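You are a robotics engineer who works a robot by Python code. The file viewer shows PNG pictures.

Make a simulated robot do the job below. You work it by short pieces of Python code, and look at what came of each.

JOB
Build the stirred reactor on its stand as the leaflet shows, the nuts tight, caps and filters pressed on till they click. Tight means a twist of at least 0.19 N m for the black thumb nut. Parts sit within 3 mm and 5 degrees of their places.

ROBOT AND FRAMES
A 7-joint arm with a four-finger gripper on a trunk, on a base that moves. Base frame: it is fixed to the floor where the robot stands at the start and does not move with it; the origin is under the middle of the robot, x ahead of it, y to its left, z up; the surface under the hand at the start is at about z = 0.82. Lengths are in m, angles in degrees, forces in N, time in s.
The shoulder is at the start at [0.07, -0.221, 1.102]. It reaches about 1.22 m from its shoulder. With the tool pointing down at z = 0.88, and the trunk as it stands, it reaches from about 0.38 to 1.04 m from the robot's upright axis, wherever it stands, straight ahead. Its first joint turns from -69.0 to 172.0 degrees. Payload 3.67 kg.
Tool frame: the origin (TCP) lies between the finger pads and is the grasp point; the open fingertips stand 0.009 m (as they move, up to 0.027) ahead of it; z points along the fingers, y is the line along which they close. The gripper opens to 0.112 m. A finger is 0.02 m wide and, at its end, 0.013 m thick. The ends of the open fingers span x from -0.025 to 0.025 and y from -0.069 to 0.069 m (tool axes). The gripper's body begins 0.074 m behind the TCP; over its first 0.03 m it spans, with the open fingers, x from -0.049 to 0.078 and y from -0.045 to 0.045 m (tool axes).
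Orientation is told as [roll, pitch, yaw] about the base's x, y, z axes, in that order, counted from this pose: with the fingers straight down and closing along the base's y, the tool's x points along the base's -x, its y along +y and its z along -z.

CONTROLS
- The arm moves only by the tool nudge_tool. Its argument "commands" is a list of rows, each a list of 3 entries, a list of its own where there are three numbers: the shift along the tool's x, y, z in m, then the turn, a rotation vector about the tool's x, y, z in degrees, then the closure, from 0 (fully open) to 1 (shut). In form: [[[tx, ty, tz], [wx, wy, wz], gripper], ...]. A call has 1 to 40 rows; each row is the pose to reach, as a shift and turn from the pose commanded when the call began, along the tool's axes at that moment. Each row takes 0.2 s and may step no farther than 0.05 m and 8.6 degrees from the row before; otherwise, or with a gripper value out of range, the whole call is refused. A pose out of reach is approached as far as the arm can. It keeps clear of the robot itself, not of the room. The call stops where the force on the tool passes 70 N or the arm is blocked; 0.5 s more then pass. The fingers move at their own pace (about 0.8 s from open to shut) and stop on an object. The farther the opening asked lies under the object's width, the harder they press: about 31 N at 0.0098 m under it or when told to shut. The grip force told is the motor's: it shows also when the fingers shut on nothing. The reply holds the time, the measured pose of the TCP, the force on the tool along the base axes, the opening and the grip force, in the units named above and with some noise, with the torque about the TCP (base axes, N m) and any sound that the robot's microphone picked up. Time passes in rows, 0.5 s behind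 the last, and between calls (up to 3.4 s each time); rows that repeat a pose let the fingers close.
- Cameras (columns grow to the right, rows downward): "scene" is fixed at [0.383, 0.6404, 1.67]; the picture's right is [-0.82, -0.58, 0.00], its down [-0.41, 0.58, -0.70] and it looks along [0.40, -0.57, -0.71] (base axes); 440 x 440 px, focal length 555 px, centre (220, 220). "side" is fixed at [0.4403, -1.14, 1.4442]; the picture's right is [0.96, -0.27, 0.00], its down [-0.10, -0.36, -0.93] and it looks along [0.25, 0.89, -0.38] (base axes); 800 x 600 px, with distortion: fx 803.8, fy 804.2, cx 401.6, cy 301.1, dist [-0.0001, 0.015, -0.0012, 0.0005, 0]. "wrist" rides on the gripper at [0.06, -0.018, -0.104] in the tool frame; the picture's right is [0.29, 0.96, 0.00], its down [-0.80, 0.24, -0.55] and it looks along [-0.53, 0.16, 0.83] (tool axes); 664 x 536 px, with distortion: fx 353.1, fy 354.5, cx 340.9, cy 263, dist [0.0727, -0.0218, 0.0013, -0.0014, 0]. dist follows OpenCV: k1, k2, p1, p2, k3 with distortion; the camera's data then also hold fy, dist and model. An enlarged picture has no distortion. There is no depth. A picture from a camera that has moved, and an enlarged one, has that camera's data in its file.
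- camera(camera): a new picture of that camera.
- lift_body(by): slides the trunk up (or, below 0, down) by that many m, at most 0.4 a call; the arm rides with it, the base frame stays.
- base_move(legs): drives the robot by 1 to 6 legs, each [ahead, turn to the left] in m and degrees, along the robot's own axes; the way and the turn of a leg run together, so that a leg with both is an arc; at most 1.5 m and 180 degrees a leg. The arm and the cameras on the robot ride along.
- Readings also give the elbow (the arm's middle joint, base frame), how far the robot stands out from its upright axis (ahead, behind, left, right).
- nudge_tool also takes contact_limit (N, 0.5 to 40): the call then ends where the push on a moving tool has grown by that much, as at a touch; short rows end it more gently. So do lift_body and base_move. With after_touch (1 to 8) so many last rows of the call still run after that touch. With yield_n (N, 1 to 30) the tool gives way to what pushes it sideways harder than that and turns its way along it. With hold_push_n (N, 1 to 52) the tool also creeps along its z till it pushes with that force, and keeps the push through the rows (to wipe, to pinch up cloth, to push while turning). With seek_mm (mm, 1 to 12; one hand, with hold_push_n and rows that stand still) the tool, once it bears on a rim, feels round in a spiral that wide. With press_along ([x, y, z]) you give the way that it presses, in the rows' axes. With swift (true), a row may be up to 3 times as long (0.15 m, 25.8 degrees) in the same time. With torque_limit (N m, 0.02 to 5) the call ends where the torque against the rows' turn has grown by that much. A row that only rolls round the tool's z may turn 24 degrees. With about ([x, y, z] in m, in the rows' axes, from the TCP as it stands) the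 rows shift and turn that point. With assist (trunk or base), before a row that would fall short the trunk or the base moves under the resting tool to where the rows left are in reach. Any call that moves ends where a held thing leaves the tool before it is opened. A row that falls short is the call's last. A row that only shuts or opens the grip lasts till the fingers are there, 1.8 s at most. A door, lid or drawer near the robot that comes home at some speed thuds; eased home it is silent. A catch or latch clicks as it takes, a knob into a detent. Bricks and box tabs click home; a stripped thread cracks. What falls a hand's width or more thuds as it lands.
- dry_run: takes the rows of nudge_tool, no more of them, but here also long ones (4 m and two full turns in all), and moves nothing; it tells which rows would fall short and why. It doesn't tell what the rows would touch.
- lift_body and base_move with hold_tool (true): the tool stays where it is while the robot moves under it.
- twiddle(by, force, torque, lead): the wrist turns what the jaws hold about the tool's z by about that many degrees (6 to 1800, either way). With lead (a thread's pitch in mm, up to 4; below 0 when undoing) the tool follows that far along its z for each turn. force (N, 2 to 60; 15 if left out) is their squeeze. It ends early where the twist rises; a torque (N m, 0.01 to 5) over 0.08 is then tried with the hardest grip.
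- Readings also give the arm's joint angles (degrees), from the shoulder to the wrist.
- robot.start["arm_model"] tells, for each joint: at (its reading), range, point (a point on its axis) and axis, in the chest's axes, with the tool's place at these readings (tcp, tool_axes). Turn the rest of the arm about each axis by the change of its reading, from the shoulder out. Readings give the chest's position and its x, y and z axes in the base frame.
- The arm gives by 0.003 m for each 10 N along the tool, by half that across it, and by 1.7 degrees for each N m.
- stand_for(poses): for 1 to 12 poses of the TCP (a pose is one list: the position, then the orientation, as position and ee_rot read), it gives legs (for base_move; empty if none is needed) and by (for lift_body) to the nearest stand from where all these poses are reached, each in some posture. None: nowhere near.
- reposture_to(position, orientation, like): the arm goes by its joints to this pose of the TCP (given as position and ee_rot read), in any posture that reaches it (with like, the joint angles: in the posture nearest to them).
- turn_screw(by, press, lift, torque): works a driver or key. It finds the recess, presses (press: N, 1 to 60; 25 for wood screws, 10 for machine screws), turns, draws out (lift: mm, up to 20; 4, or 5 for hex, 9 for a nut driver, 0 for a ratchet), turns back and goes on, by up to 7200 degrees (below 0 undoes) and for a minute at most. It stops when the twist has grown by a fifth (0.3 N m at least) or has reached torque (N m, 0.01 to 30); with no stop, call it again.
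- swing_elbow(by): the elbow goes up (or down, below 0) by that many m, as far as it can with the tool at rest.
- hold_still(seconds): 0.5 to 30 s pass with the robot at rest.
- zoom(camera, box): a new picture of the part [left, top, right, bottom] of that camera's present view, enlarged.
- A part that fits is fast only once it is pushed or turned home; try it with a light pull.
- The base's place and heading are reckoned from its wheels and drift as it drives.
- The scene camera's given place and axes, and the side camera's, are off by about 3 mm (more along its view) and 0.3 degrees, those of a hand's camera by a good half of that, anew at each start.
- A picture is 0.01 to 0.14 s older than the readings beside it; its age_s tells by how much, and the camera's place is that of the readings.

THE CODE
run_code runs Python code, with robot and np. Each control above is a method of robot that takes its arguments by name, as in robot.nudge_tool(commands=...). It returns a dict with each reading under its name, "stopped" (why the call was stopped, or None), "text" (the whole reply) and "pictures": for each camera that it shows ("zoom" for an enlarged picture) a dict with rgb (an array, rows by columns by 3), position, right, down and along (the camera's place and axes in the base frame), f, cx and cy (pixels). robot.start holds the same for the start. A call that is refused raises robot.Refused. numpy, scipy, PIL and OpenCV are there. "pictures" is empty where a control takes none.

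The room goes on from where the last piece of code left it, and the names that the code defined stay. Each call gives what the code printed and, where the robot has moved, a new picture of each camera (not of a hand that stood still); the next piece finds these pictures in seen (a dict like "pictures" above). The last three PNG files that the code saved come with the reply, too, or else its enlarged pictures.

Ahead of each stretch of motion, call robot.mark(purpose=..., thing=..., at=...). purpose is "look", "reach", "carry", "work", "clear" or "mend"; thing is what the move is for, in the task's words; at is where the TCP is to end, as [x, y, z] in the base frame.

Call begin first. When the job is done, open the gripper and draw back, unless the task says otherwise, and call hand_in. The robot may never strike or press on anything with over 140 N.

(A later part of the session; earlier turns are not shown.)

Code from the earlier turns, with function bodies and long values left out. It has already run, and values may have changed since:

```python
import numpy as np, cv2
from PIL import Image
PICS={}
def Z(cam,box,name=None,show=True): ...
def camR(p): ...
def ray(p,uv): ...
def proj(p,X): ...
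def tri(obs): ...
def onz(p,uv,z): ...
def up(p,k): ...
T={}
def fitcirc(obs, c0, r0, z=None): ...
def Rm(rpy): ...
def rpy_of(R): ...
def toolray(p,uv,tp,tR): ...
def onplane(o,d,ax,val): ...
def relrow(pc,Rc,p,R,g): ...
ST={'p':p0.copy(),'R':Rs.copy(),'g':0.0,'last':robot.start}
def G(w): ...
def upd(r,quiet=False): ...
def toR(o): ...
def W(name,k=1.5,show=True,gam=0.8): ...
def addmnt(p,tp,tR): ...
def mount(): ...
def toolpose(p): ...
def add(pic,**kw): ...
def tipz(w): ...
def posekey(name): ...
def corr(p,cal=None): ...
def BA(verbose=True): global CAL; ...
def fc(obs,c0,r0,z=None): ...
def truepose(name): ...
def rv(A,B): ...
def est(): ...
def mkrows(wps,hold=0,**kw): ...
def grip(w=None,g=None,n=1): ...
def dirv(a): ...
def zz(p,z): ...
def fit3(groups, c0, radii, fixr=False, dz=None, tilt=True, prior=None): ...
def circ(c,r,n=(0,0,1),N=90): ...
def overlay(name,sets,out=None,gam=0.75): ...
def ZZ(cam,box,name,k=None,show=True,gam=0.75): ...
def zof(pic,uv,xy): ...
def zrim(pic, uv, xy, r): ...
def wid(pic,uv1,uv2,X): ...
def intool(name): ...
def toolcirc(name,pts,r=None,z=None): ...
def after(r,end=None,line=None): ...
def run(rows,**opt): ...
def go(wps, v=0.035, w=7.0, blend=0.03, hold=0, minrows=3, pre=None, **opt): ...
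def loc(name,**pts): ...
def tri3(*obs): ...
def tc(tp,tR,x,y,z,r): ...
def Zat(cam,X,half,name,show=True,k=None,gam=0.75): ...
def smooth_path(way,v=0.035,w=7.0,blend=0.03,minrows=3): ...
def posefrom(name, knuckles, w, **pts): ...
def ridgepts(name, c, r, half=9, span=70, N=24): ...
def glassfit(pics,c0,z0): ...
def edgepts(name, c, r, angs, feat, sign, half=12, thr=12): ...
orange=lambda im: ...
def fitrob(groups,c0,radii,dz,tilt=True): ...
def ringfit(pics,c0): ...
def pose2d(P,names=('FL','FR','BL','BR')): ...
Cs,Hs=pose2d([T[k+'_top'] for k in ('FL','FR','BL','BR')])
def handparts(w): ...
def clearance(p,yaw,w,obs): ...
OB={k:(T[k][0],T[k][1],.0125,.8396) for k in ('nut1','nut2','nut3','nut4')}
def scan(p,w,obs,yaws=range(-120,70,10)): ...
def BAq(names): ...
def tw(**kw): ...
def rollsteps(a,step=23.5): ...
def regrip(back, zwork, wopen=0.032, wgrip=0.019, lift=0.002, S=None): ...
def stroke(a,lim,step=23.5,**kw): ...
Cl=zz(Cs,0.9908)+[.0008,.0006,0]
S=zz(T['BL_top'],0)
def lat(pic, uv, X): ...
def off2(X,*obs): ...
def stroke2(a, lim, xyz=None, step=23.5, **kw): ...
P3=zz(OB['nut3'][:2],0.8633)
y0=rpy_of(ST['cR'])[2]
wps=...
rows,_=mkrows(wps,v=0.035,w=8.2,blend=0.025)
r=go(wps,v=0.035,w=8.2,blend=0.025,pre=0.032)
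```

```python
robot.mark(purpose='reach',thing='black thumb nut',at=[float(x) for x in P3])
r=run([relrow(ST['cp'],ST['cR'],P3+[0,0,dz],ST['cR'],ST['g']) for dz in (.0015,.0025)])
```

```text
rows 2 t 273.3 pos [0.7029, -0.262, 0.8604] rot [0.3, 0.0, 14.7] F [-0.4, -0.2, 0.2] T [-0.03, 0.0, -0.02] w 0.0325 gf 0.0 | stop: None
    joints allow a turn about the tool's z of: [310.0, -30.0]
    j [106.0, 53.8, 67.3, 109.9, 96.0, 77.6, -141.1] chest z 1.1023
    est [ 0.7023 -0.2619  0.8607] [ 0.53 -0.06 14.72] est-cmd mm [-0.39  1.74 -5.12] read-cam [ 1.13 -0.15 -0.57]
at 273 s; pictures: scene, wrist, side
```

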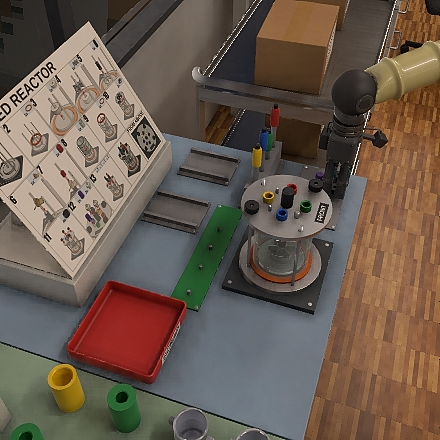

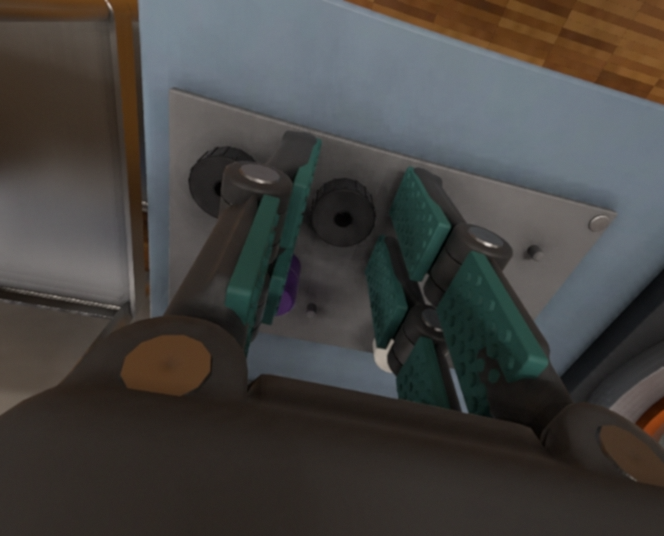

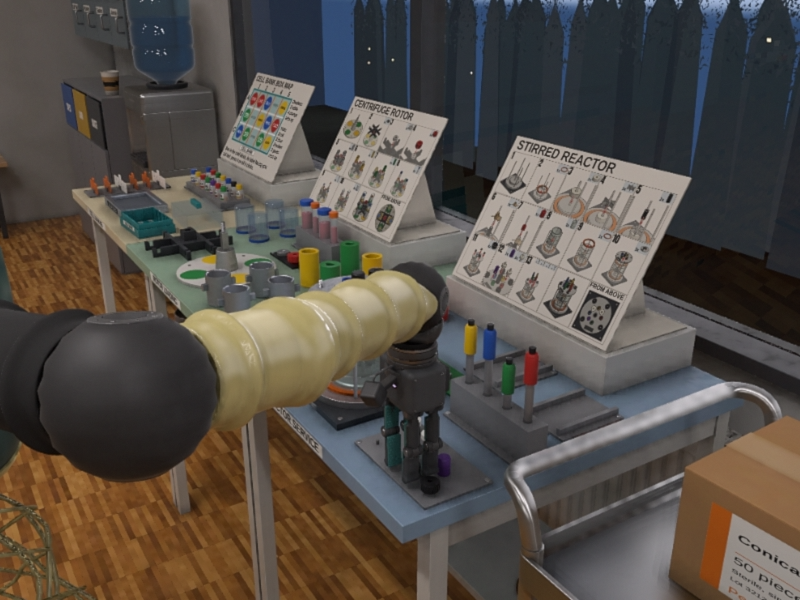

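```python
ST['cp']=ST['cp']+np.array([.0002,.0010,-.0052]); ST['cR']=Rm([0.42,0.0,14.7])
def stroke(a,lim,step=23.5,**kw):
    rows=[[[0,0,0],[0,0,float(x)],ST['g']] for x in rollsteps(a,step)]; j0=ST['last']['joint angles'][6]
    r=run(rows,torque_limit=lim,**kw)
    if r['stopped']: ST['cp'],ST['cR']=ST['ep'].copy(),ST['eR'].copy()
    print('    joint 7 moved',round(r['joint angles'][6]-j0,1)); return r
def stroke2(a,lim,xyz=None,step=23.5,**kw):
    R0_=ST['cR'].copy(); p0_=ST['cp'].copy() if xyz is None else np.array(xyz,float); sh=[float(x) for x in R0_.T@(p0_-ST['cp'])]; j0=ST['last']['joint angles'][6]
    an=[min(8,step)]; n=int(np.ceil((a-an[0])/step+.5)); w=np.ones(n); w[-1]=.5; an+=list(an[0]+np.cumsum(w)/w.sum()*(a-an[0]))
    r=run([[sh,[0,0,float(x)],ST['g']] for x in an],torque_limit=lim,**kw)
    if r['stopped']: ST['cp'],ST['cR']=ST['ep'].copy(),ST['eR'].copy()
    print('    joint 7 moved',round(r['joint angles'][6]-j0,1)); return r
Rg=Rm([0,0,14.5]); Pg=P3+[0,-.0003,.0002]
r=run([relrow(ST['cp'],ST['cR'],Pg,Rg,ST['g']),relrow(ST['cp'],ST['cR'],Pg,Rg,G(.017))])
q=ZZ('wrist',[280,150,420,280],'n28')
```

```text
rows 2 t 274.0 pos [0.7038, -0.2649, 0.8644] rot [0.0, -0.3, 14.7] F [1.0, 1.7, -0.7] T [0.01, 0.0, 0.0] w 0.0221 gf 13.3 | stop: None
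    joints allow a turn about the tool's z of: [310.0, -30.0]
    j [106.4, 53.9, 67.3, 110.1, 95.8, 77.9, -141.0] chest z 1.1023
    est [ 0.7031 -0.2646  0.8642] [ 0.08 -0.16 14.71] est-cmd mm [ 0.4  -0.64  0.66] read-cam [ 1.34 -0.6   0.49]
at 274 s; pictures: scene, wrist, side, n28.png
```

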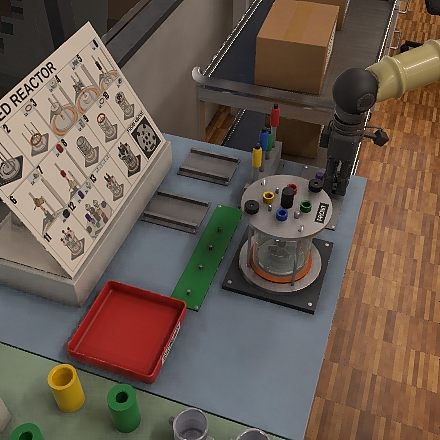

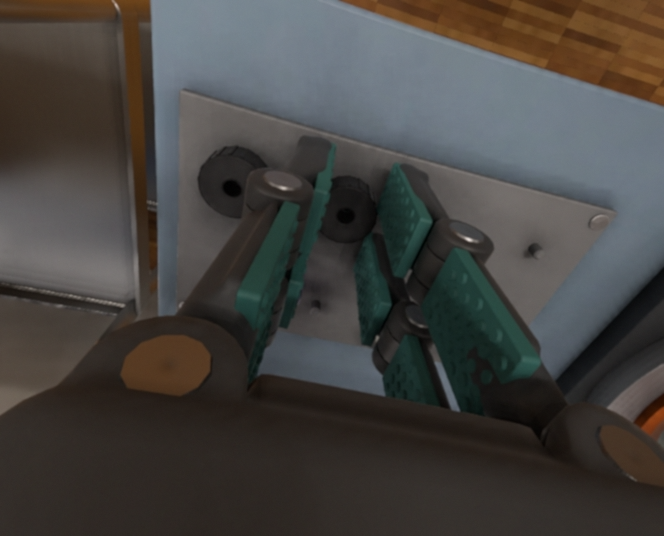

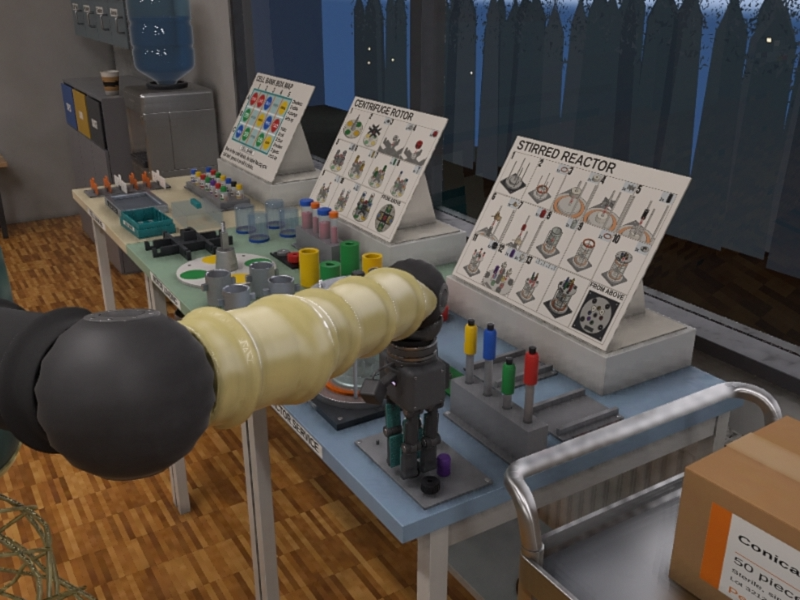

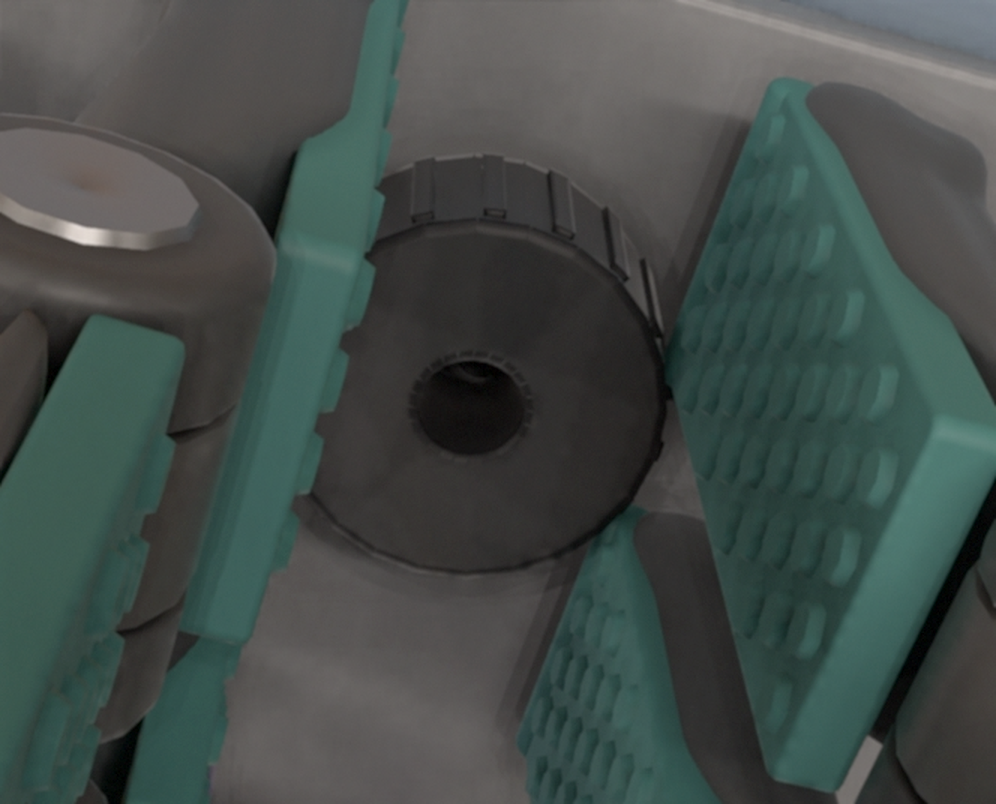

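```python
print('nut in tool',onz(intool('n28'),(470,407),0.0246))
OB.pop('nut3',None)
S=zz(T['FL_top'],0); B=T['FL_top']
H=zz(S,1.0475)
robot.mark(purpose='carry',thing='black thumb nut',at=[float(S[0]),float(S[1]),1.0335])
r=go([(zz(Pg,0.895),14.5,None),([0.68,-0.21,1.078],18,None),(zz(S,1.078),30,None),(H+[0,0,.008],30,None),(H,30,None)],v=0.035,blend=0.03)
q=ZZ('wrist',[280,150,420,280],'n29')
q=Zat('side',zz(S,1.01),0.035,'n30')
q=Zat('scene',zz(S,1.01),0.04,'n31')
```

```text
nut in tool [0.     0.0001 0.0246]
rows 19 t 278.1 pos [0.6411, 0.0325, 1.0491] rot [0.3, -0.1, 30.1] F [-0.7, 0.4, 0.2] T [-0.02, 0.0, 0.01] w 0.0221 gf 13.5 | stop: None
    joints allow a turn about the tool's z of: [340.0, -40.0]
    j [115.0, 27.4, 79.8, 108.1, 111.6, 84.8, -132.4] chest z 1.1031
    est [0.6413 0.0331 1.0491] [ 0.26 -0.1  30.12] est-cmd mm [0.75 0.42 1.56] read-cam [-0.36 -1.2   0.08]
at 278 s; pictures: scene, wrist, side, n29.png, n30.png, n31.png
```

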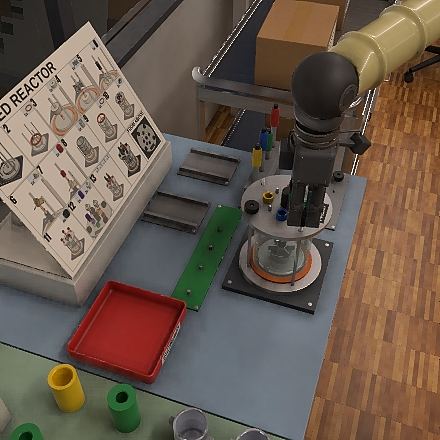

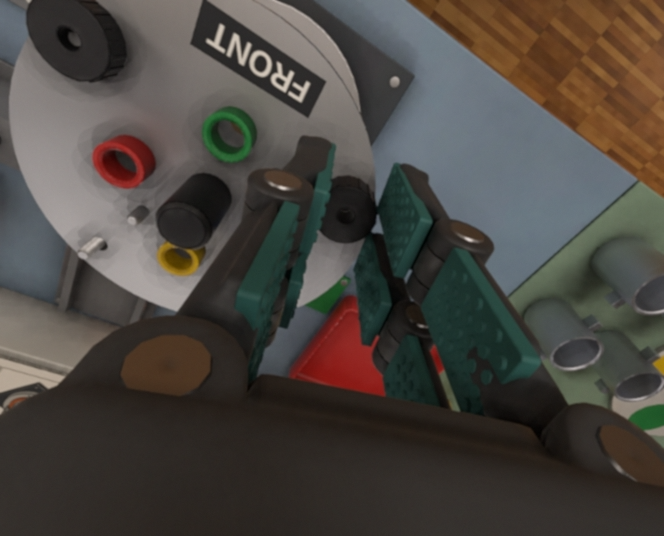

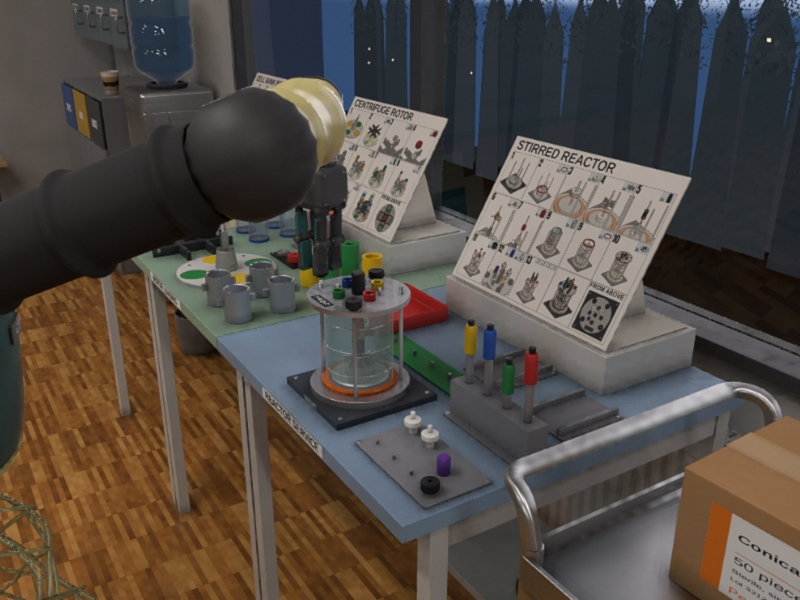

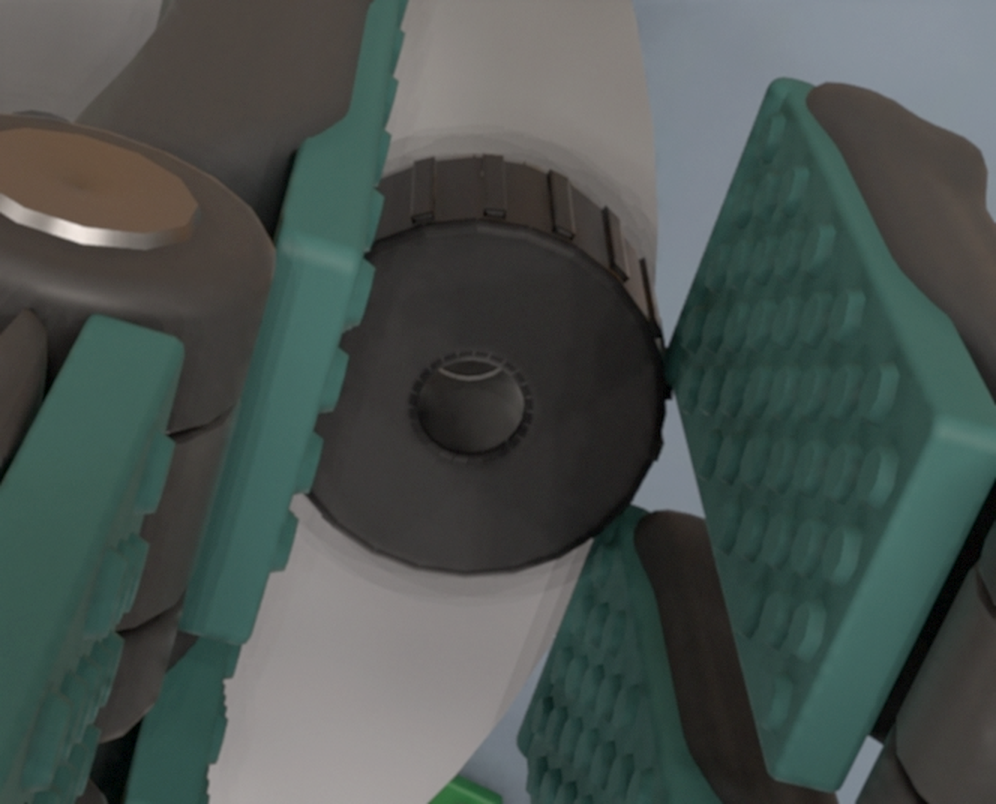

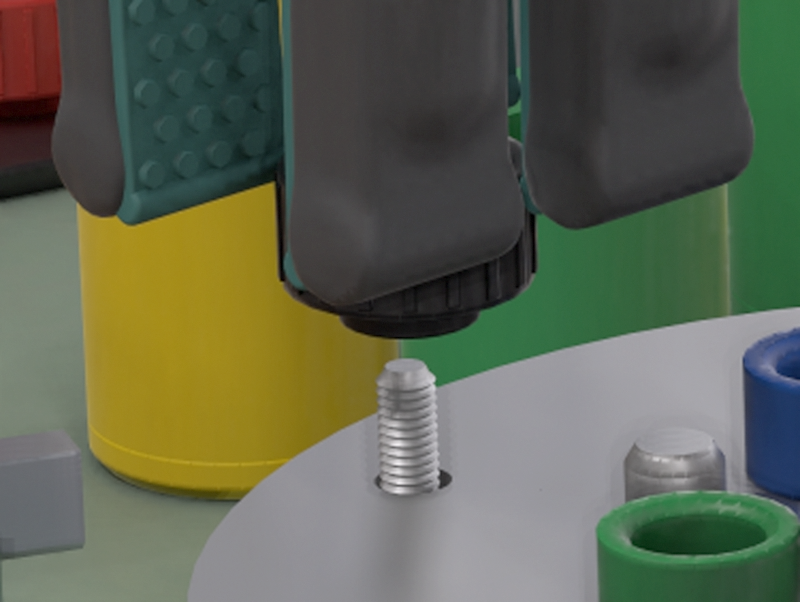

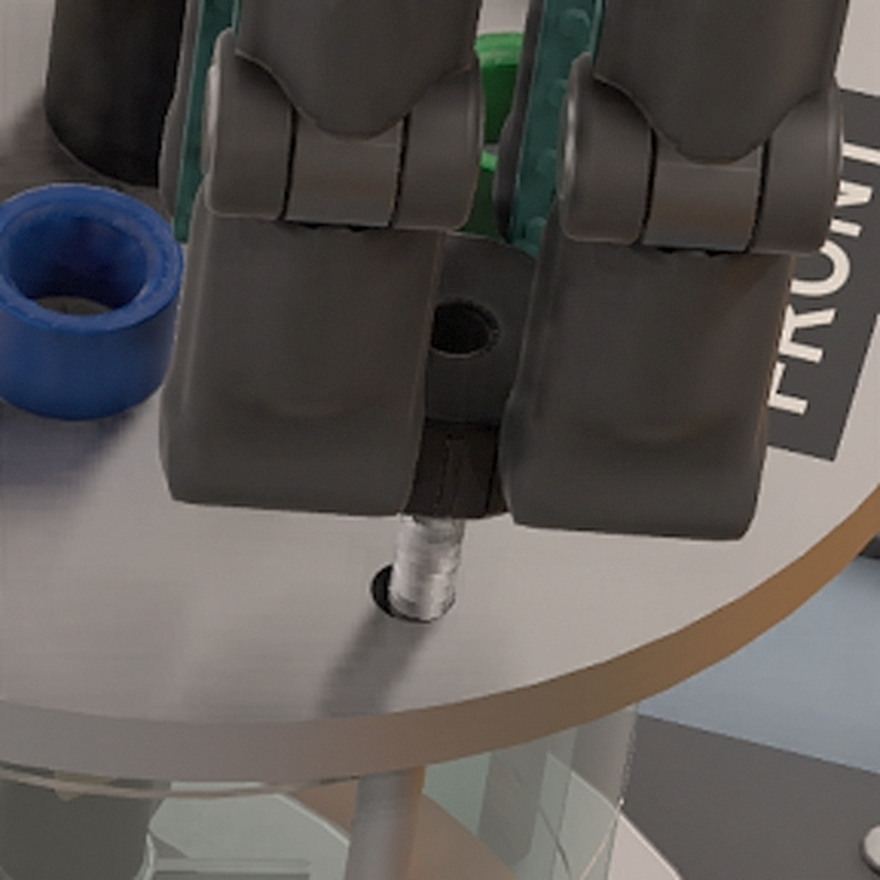

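```python
off2(B,('n30',(405,366)),('n31',(426,560)))
e=off2(B,('n30',(410,312)),('n31',(457,327)))
zf=zrim('n30',(410,338),B,0.007); print('foot z',zf)
print((onz(corr('n31'),(457,327),zf+.016)-B)*1000)
print('pred',(ST['ep']+ST['eR']@np.array([0,.0001,.0246])-B)*1000)
```

```text
lateral mm [0.02 0.07] xy mm [-0.01 -0.16]
lateral mm [ 0.73 -0.46] xy mm [ 0.67 -0.39]
foot z 1.0081497963616515
[ 0.3904  0.2681 21.5159]
pred [ 0.6803  0.6227 21.8259]
at 278 s; pictures: none, as the robot has not moved
```

```python
Sc=S+[-.0005,-.0001,0]
robot.mark(purpose='carry',thing='black thumb nut',at=[float(Sc[0]),float(Sc[1]),1.0338])
rows=[relrow(ST['cp'],ST['cR'],zz(Sc,z),ST['cR'],ST['g']) for z in (1.046,1.0425,1.039,1.036,1.034,1.0328,1.032)]
r=run(rows,contact_limit=4)
q=Zat('scene',zz(S,1.01),0.04,'n32')
print(ST['cp'])
```

```text
rows 7 t 279.7 pos [0.6409, 0.0334, 1.035] rot [0.2, -0.1, 30.2] F [0.1, 2.0, 1.2] T [0.01, 0.02, 0.02] w 0.0221 gf 13.5 | stop: None
    joints allow a turn about the tool's z of: [340.0, -40.0]
    j [114.3, 27.4, 79.1, 108.7, 110.6, 83.9, -132.0] chest z 1.1032
    est [0.6408 0.0332 1.0352] [ 0.18 -0.14 30.16] est-cmd mm [0.79 0.59 3.17] read-cam [ 0.15  0.46 -0.33]
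[0.64   0.0326 1.032 ]
at 280 s; pictures: scene, wrist, side, n32.png
```

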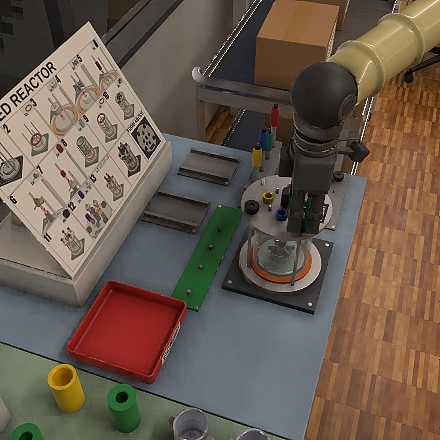

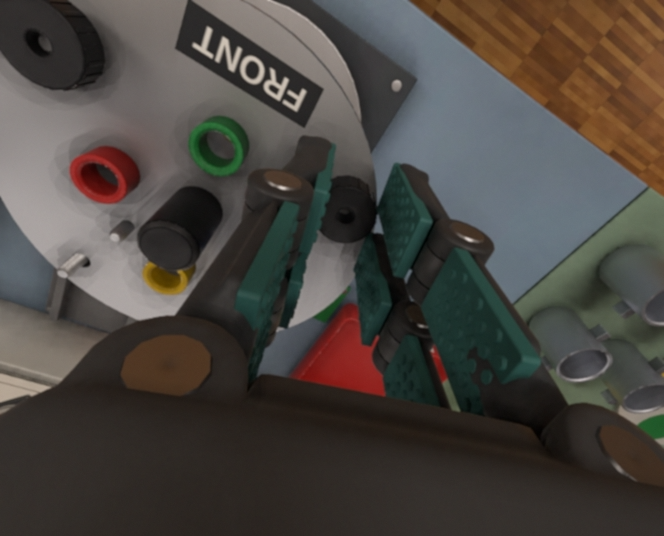

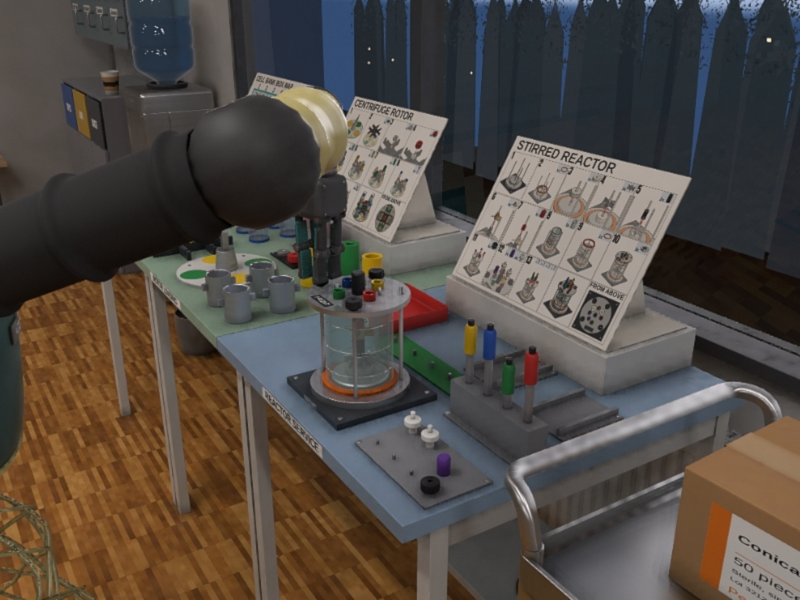

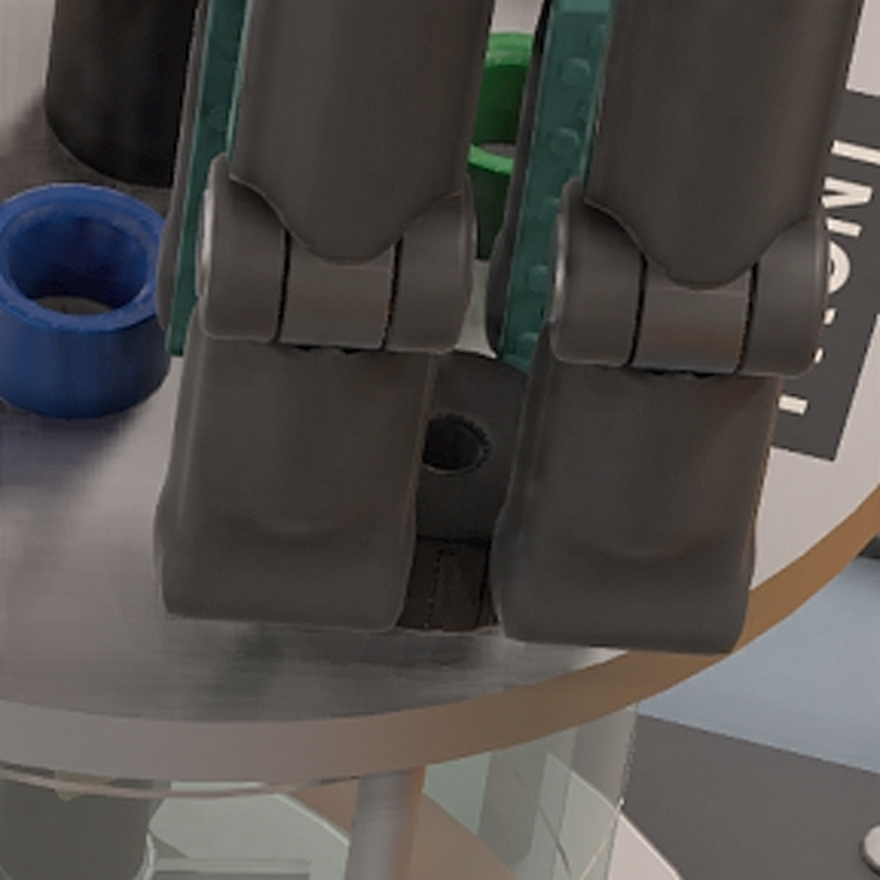

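```python
print('top z',zof('n32',(449,443),B))
```

```text
top z 1.009399959740203
at 280 s; pictures: none, as the robot has not moved
```

```python
ST['cp']=ST['cp']+np.array([.0005,.0004,.0020])
robot.mark(purpose='work',thing='black thumb nut',at=[float(S[0]),float(S[1]),1.0325])
r=stroke2(305,0.15,zz(S,1.0336))
q=Zat('side',zz(S,1.01),0.035,'n33')
```

```text
rows 15 t 283.1 pos [0.64, 0.0324, 1.0337] rot [-0.2, -0.3, 84.9] F [-1.6, 2.0, -1.0] T [0.07, 0.02, 0.0] w 0.0221 gf 13.2 | stop: None
    joints allow a turn about the tool's z of: [40.0, -350.0]
    j [149.7, 4.1, 34.2, 108.9, 154.2, 49.9, 141.3] chest z 1.1035
    est [0.6403 0.0328 1.0336] [-0.12 -0.31 84.78] est-cmd mm [-0.27  0.11 -0.04] read-cam [-0.52 -0.79  0.28]
    joint 7 moved 273.3
at 283 s; pictures: scene, wrist, side, n33.png
```

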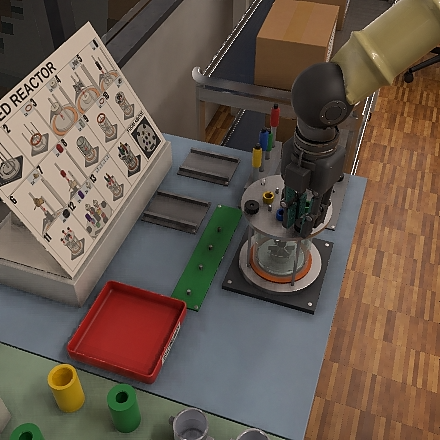

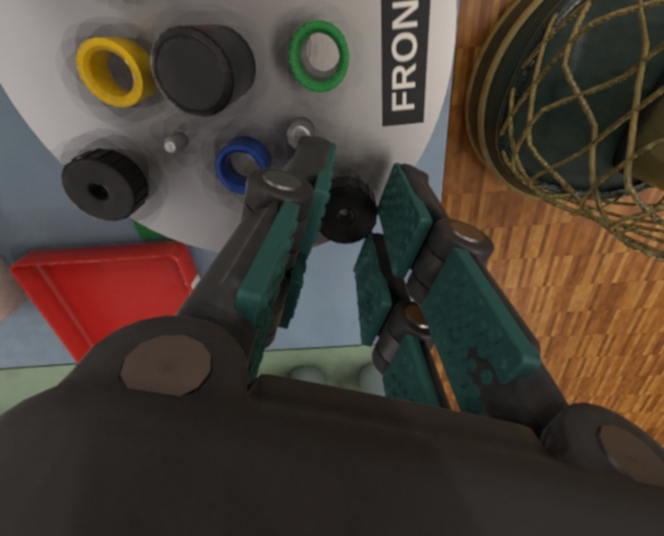

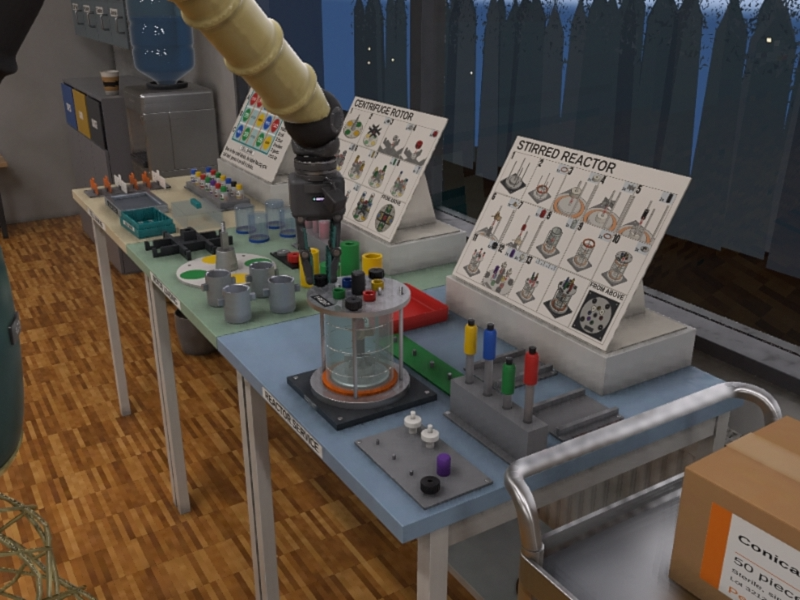

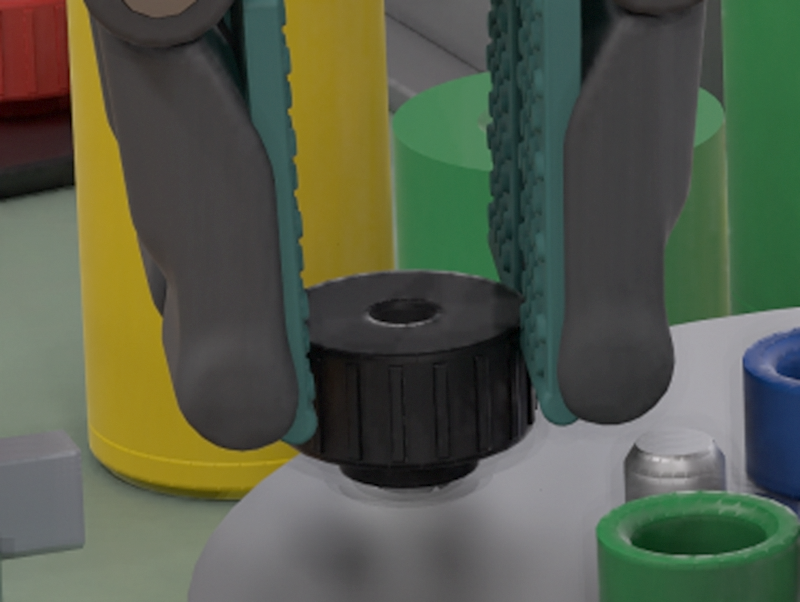

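```python
zt=zof('n33',(404,312),B); print('top z',zt)
if zt<1.0088:
    robot.mark(purpose='work',thing='black thumb nut',at=[float(S[0]),float(S[1]),1.0322])
    r=regrip(305,1.0326,wgrip=.018)
    r=stroke(300,0.15)
    if not r['stopped']:
        r=regrip(300,1.0324,wgrip=.018)
        r=stroke(300,0.15)
    q=Zat('side',zz(S,1.01),0.035,'n34')
```

```text
top z 1.0083426351131601
rows 18 t 287.5 pos [0.6396, 0.0323, 1.0332] rot [-0.1, -0.1, 30.2] F [-1.8, 1.3, 1.0] T [0.03, 0.03, 0.01] w 0.0227 gf 12.7 | stop: None
    joints allow a turn about the tool's z of: [340.0, -40.0]
    j [111.6, 27.8, 82.1, 108.9, 108.6, 86.2, -131.1] chest z 1.103
    est [0.639  0.033  1.0333] [-0.03 -0.06 30.25] est-cmd mm [-1.56  0.31  0.69] read-cam [ 1.26 -1.4  -0.18]
rows 14 t 290.8 pos [0.6413, 0.0318, 1.0313] rot [-0.1, 0.1, 89.9] F [-2.2, 0.5, -0.3] T [0.03, 0.09, -0.01] w 0.0227 gf 12.1 | stop: None
    joints allow a turn about the tool's z of: [40.0, -340.0]
    j [146.2, 8.5, 39.0, 108.9, 145.9, 53.0, 143.2] chest z 1.103
    est [0.6408 0.0328 1.0312] [-0.06  0.09 89.8 ] est-cmd mm [ 0.31  0.08 -1.4 ] read-cam [ 0.91 -1.92  0.19]
    joint 7 moved 274.3
rows 18 t 295.4 pos [0.6399, 0.0312, 1.0329] rot [0.1, 0.2, 30.2] F [0.8, 1.0, -0.3] T [0.01, 0.02, -0.04] w 0.0227 gf 12.5 | stop: None
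    joints allow a turn about the tool's z of: [340.0, -40.0]
    j [111.1, 27.8, 82.6, 108.8, 108.6, 86.8, -131.0] chest z 1.1031
    est [0.6394 0.0321 1.0326] [ 0.1   0.23 30.22] est-cmd mm [-1.14 -0.54  0.21] read-cam [ 1.02 -1.88  0.59]
rows 14 t 298.6 pos [0.6411, 0.0318, 1.0315] rot [-0.1, 0.3, 89.8] F [0.5, -2.9, 0.1] T [-0.01, 0.0, 0.03] w 0.0227 gf 12.4 | stop: None
    joints allow a turn about the tool's z of: [40.0, -340.0]
    j [145.8, 8.9, 39.7, 108.9, 145.0, 53.5, 144.0] chest z 1.1027
    est [0.6407 0.0326 1.0317] [-0.11  0.11 89.76] est-cmd mm [ 0.21 -0.04 -0.71] read-cam [ 0.72 -1.68 -0.38]
    joint 7 moved 275.0
at 299 s; pictures: scene, wrist, side, n34.png
```

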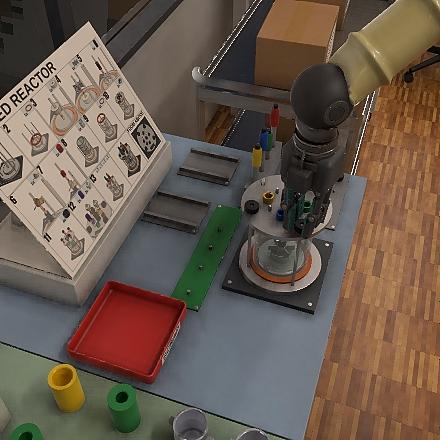

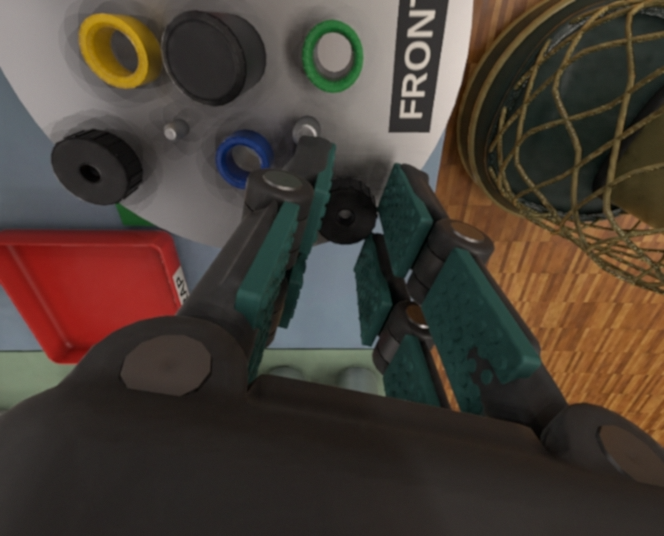

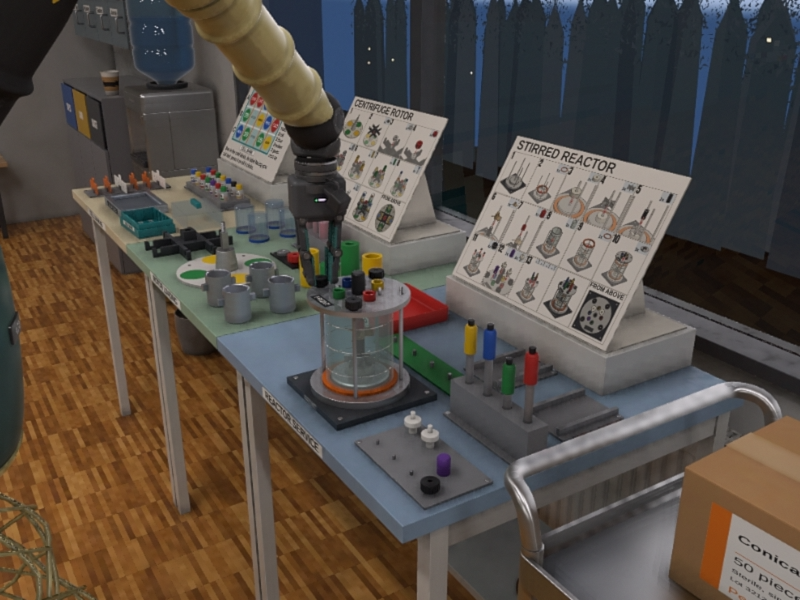

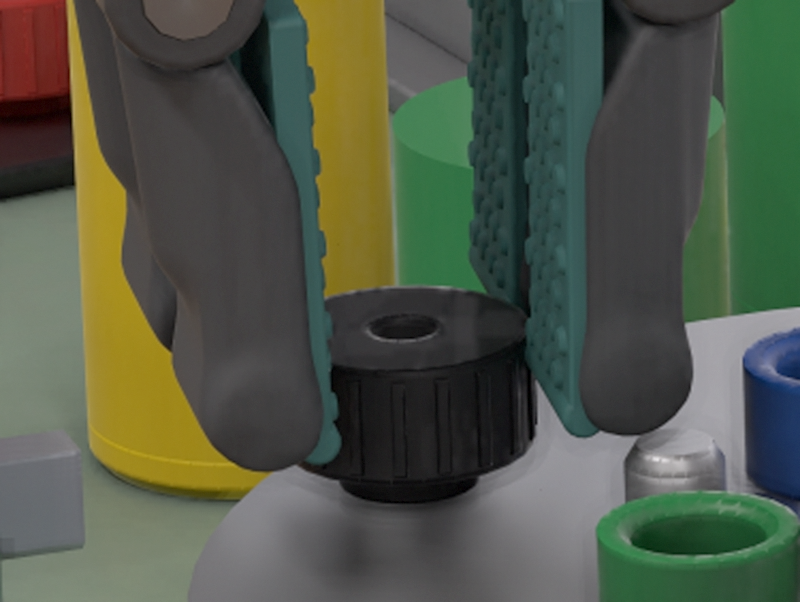

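```python
print('top z',zof('n34',(405,327),B))
robot.mark(purpose='work',thing='black thumb nut',at=[float(S[0]),float(S[1]),1.0318])
r=regrip(303,1.0320,wgrip=.012)
q=ZZ('wrist',[280,150,420,280],'n35',show=False)
r=stroke(315,0.28,step=9)
q=Zat('side',zz(Cs,0.98),0.1,'n36',show=False)
overlay('n36',[circ(Cl,0.080,N=120)],'t_o1')
q=ZZ('wrist',[280,150,420,280],'n37',show=False)
Image.fromarray((255*(np.hstack([PICS['n35']['rgb'][100:620,260:720],PICS['n37']['rgb'][100:620,260:720]])/255.)**.6).astype(np.uint8)).save('t_o2.png')
```

```text
top z 1.0067592469826798
rows 18 t 303.0 pos [0.64, 0.0331, 1.032] rot [0.1, 0.2, 33.1] F [-1.4, 1.3, 0.9] T [0.06, 0.0, 0.02] w 0.0227 gf 30.2 | stop: None
    joints allow a turn about the tool's z of: [340.0, -40.0]
    j [110.2, 28.0, 83.6, 108.8, 108.0, 87.4, -133.7] chest z 1.1022
    est [0.6402 0.0322 1.0316] [ 0.04  0.18 33.09] est-cmd mm [-0.3  -0.44 -0.42] read-cam [-0.46  1.71  0.85]
rows 36 t 308.5 pos [0.6409, 0.0326, 1.0316] rot [-0.3, 0.2, -172.6] F [2.9, 5.0, -0.5] T [0.01, -0.09, -0.15] w 0.0225 gf 29.3 | stop: stopped in row 24: the torque grew by the amount asked; the commanded pose is now the measured one
    joints allow a turn about the tool's z of: [140.0, -240.0] / stopped in row 24: the torque grew by the amount asked; the commanded pose is now the measured one
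    j [131.5, 21.3, 58.0, 109.0, 124.3, 67.0, 62.2] chest z 1.1045
    est [0.6401 0.0327 1.0311] [  -0.3     0.16 -172.59] est-cmd mm [-0.4  -0.01 -0.86] read-cam [ 1.53 -0.16  0.93]
    joint 7 moved 195.9
at 309 s; pictures: scene, wrist, side, t_o1.png, t_o2.png
```

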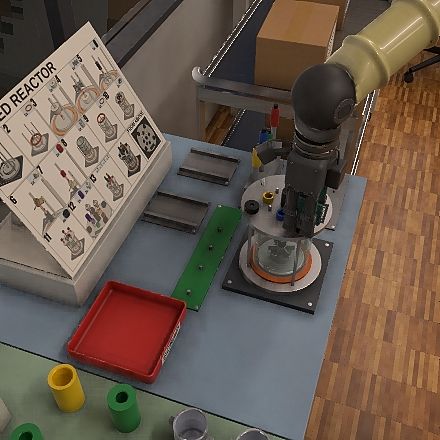

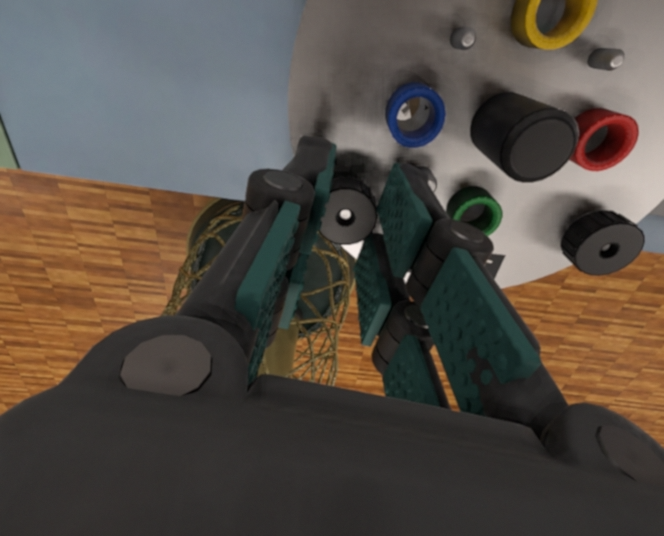

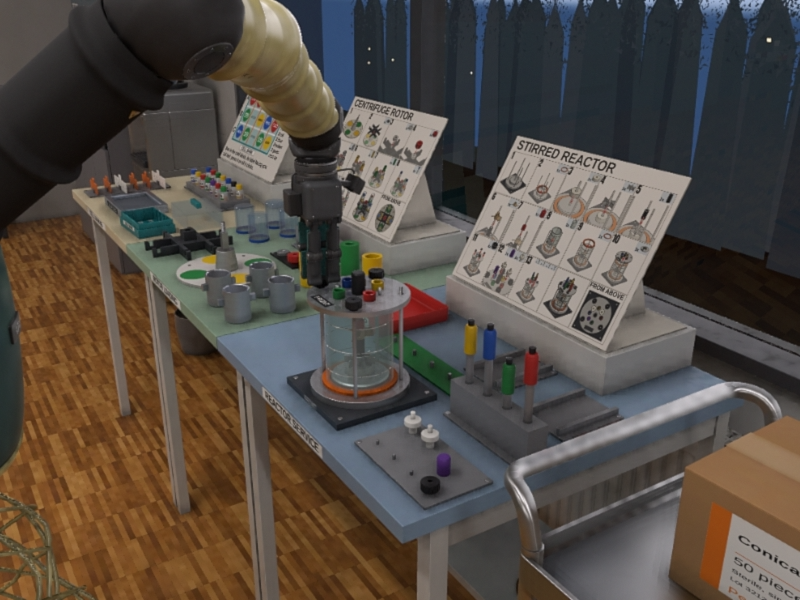

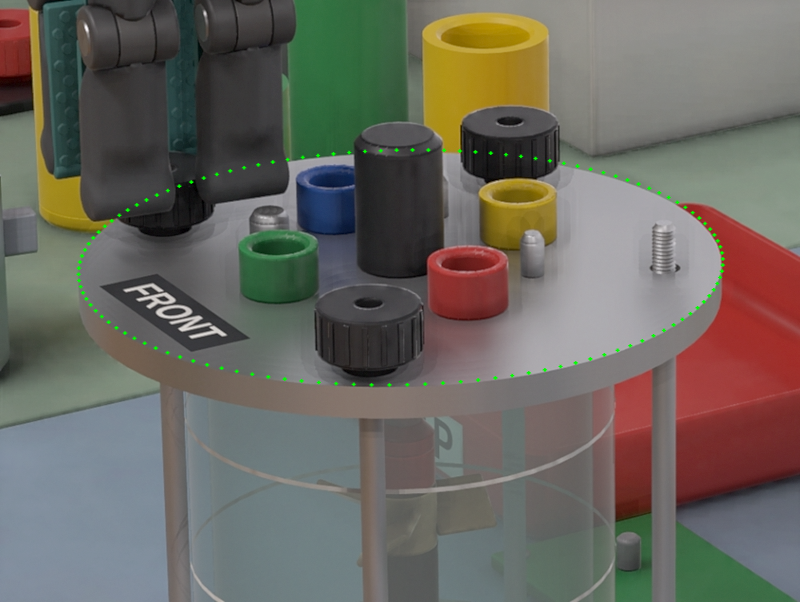

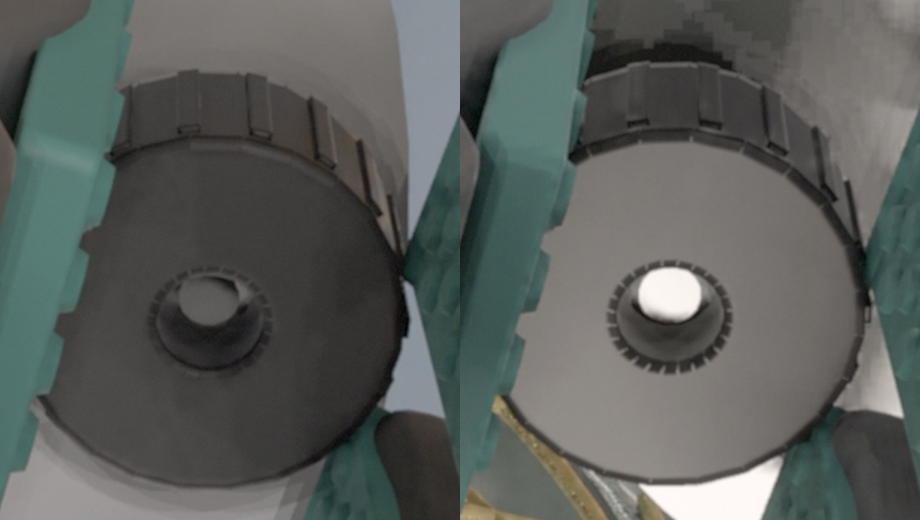

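```python
P4=zz(OB['nut4'][:2],0.8633)
scan(P4,0.033,{k:v for k,v in OB.items() if k!='nut4'},yaws=range(-10,45,5))
def ydir(y0,y1):  # the yaw y1, counted on anticlockwise from y0
    return y0+(y1-y0)%360
y0=rpy_of(ST['cR'])[2]; y1=ydir(y0,24); print(y0,y1)
robot.mark(purpose='reach',thing='black thumb nut',at=[float(x) for x in P4])
wps=[(zz(S,1.05),y0,G(.032)),([0.645,-0.005,1.072],y0+.15*(y1-y0),None),([0.705,-0.27,1.06],y0+.72*(y1-y0),None),(zz(P4,0.90),y1,None),(P4+[0,0,.014],y1,None),(P4+[0,0,.004],y1,None),(P4,y1,None)]
rows,_=mkrows(wps,v=0.035,w=8.2,blend=0.025); print(len(rows)); print(robot.dry_run(commands=rows)['text'])
```

```text
-10:1(purple) -5:-1(purple) 0:-2(purple) 5:-0(purple) 10:2(purple) 15:4(purple) 20:6(purple) 25:8(purple) 30:10(purple) 35:11(purple) 40:14(purple)
-172.59417972358358 24.0
30
would fall short: row 24 (row 24: joint 5, 7 at its end (1 is at the shoulder); short by 0.001 m and 3.0 degrees; another posture of the arm reaches the last pose; with assist the robot looks for a place from which the rows are in reach)
at 309 s; pictures: scene, wrist, side
```

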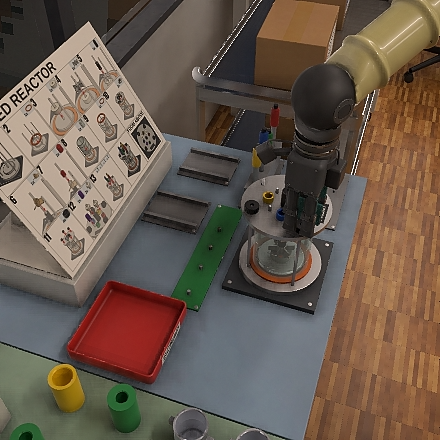

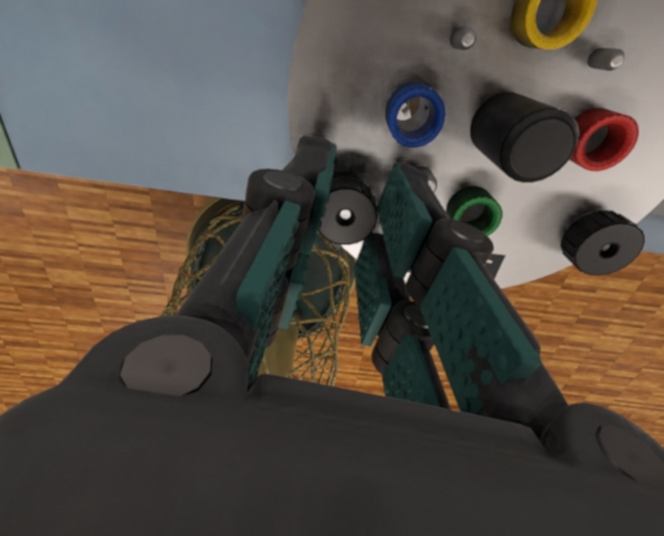

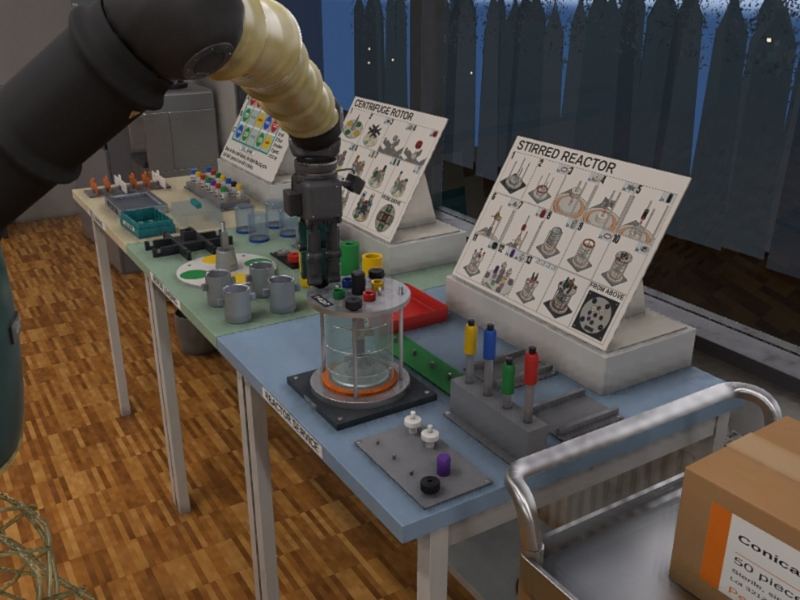

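```python
scan(P4,0.033,{k:v for k,v in OB.items() if k!='nut4'},yaws=range(-70,-10,5))
for yy in (-45,17):
    y1=ydir(y0,yy)
    wps=[(zz(S,1.05),y0,G(.032)),([0.645,-0.005,1.072],y0+.15*(y1-y0),None),([0.705,-0.27,1.06],y0+.72*(y1-y0),None),(zz(P4,0.90),y1,None),(P4+[0,0,.014],y1,None),(P4+[0,0,.004],y1,None),(P4,y1,None)]
    rows,_=mkrows(wps,v=0.035,w=8.2,blend=0.025); print(yy,len(rows)); print(robot.dry_run(commands=rows)['text'])
```

```text
-70:2(purple) -65:4(purple) -60:5(purple) -55:6(purple) -50:7(purple) -45:8(purple) -40:8(purple) -35:7(purple) -30:7(purple) -25:6(purple) -20:5(purple) -15:3(purple)
-45 22
every row is in reach
17 29
every row is in reach
at 309 s; pictures: scene, wrist, side
```

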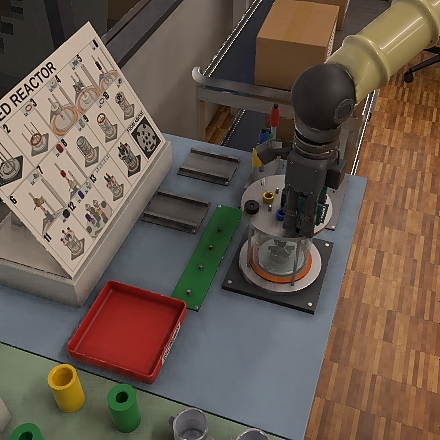

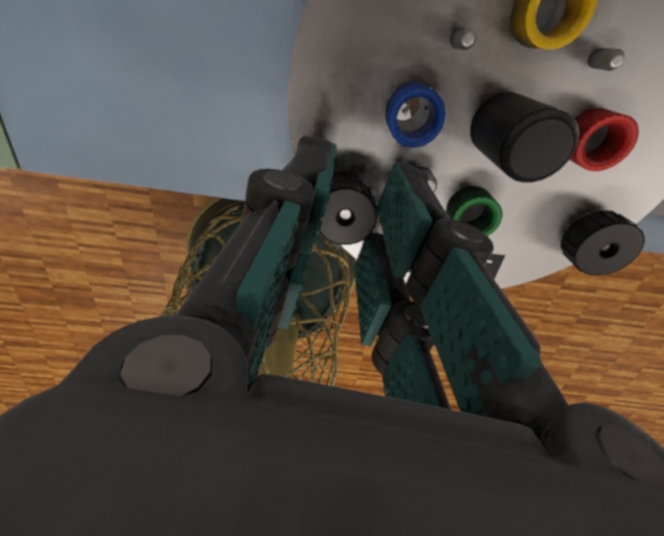

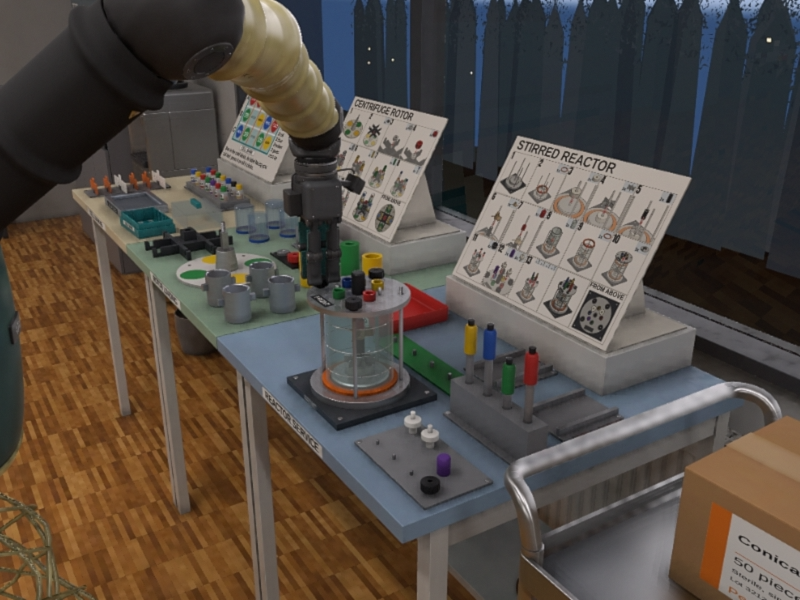

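```python
q=ZZ('side',[470,350,800,600],'t_a')
q=ZZ('scene',[180,20,420,260],'t_b')
```

```text
at 309 s; pictures: t_a.png, t_b.png
```

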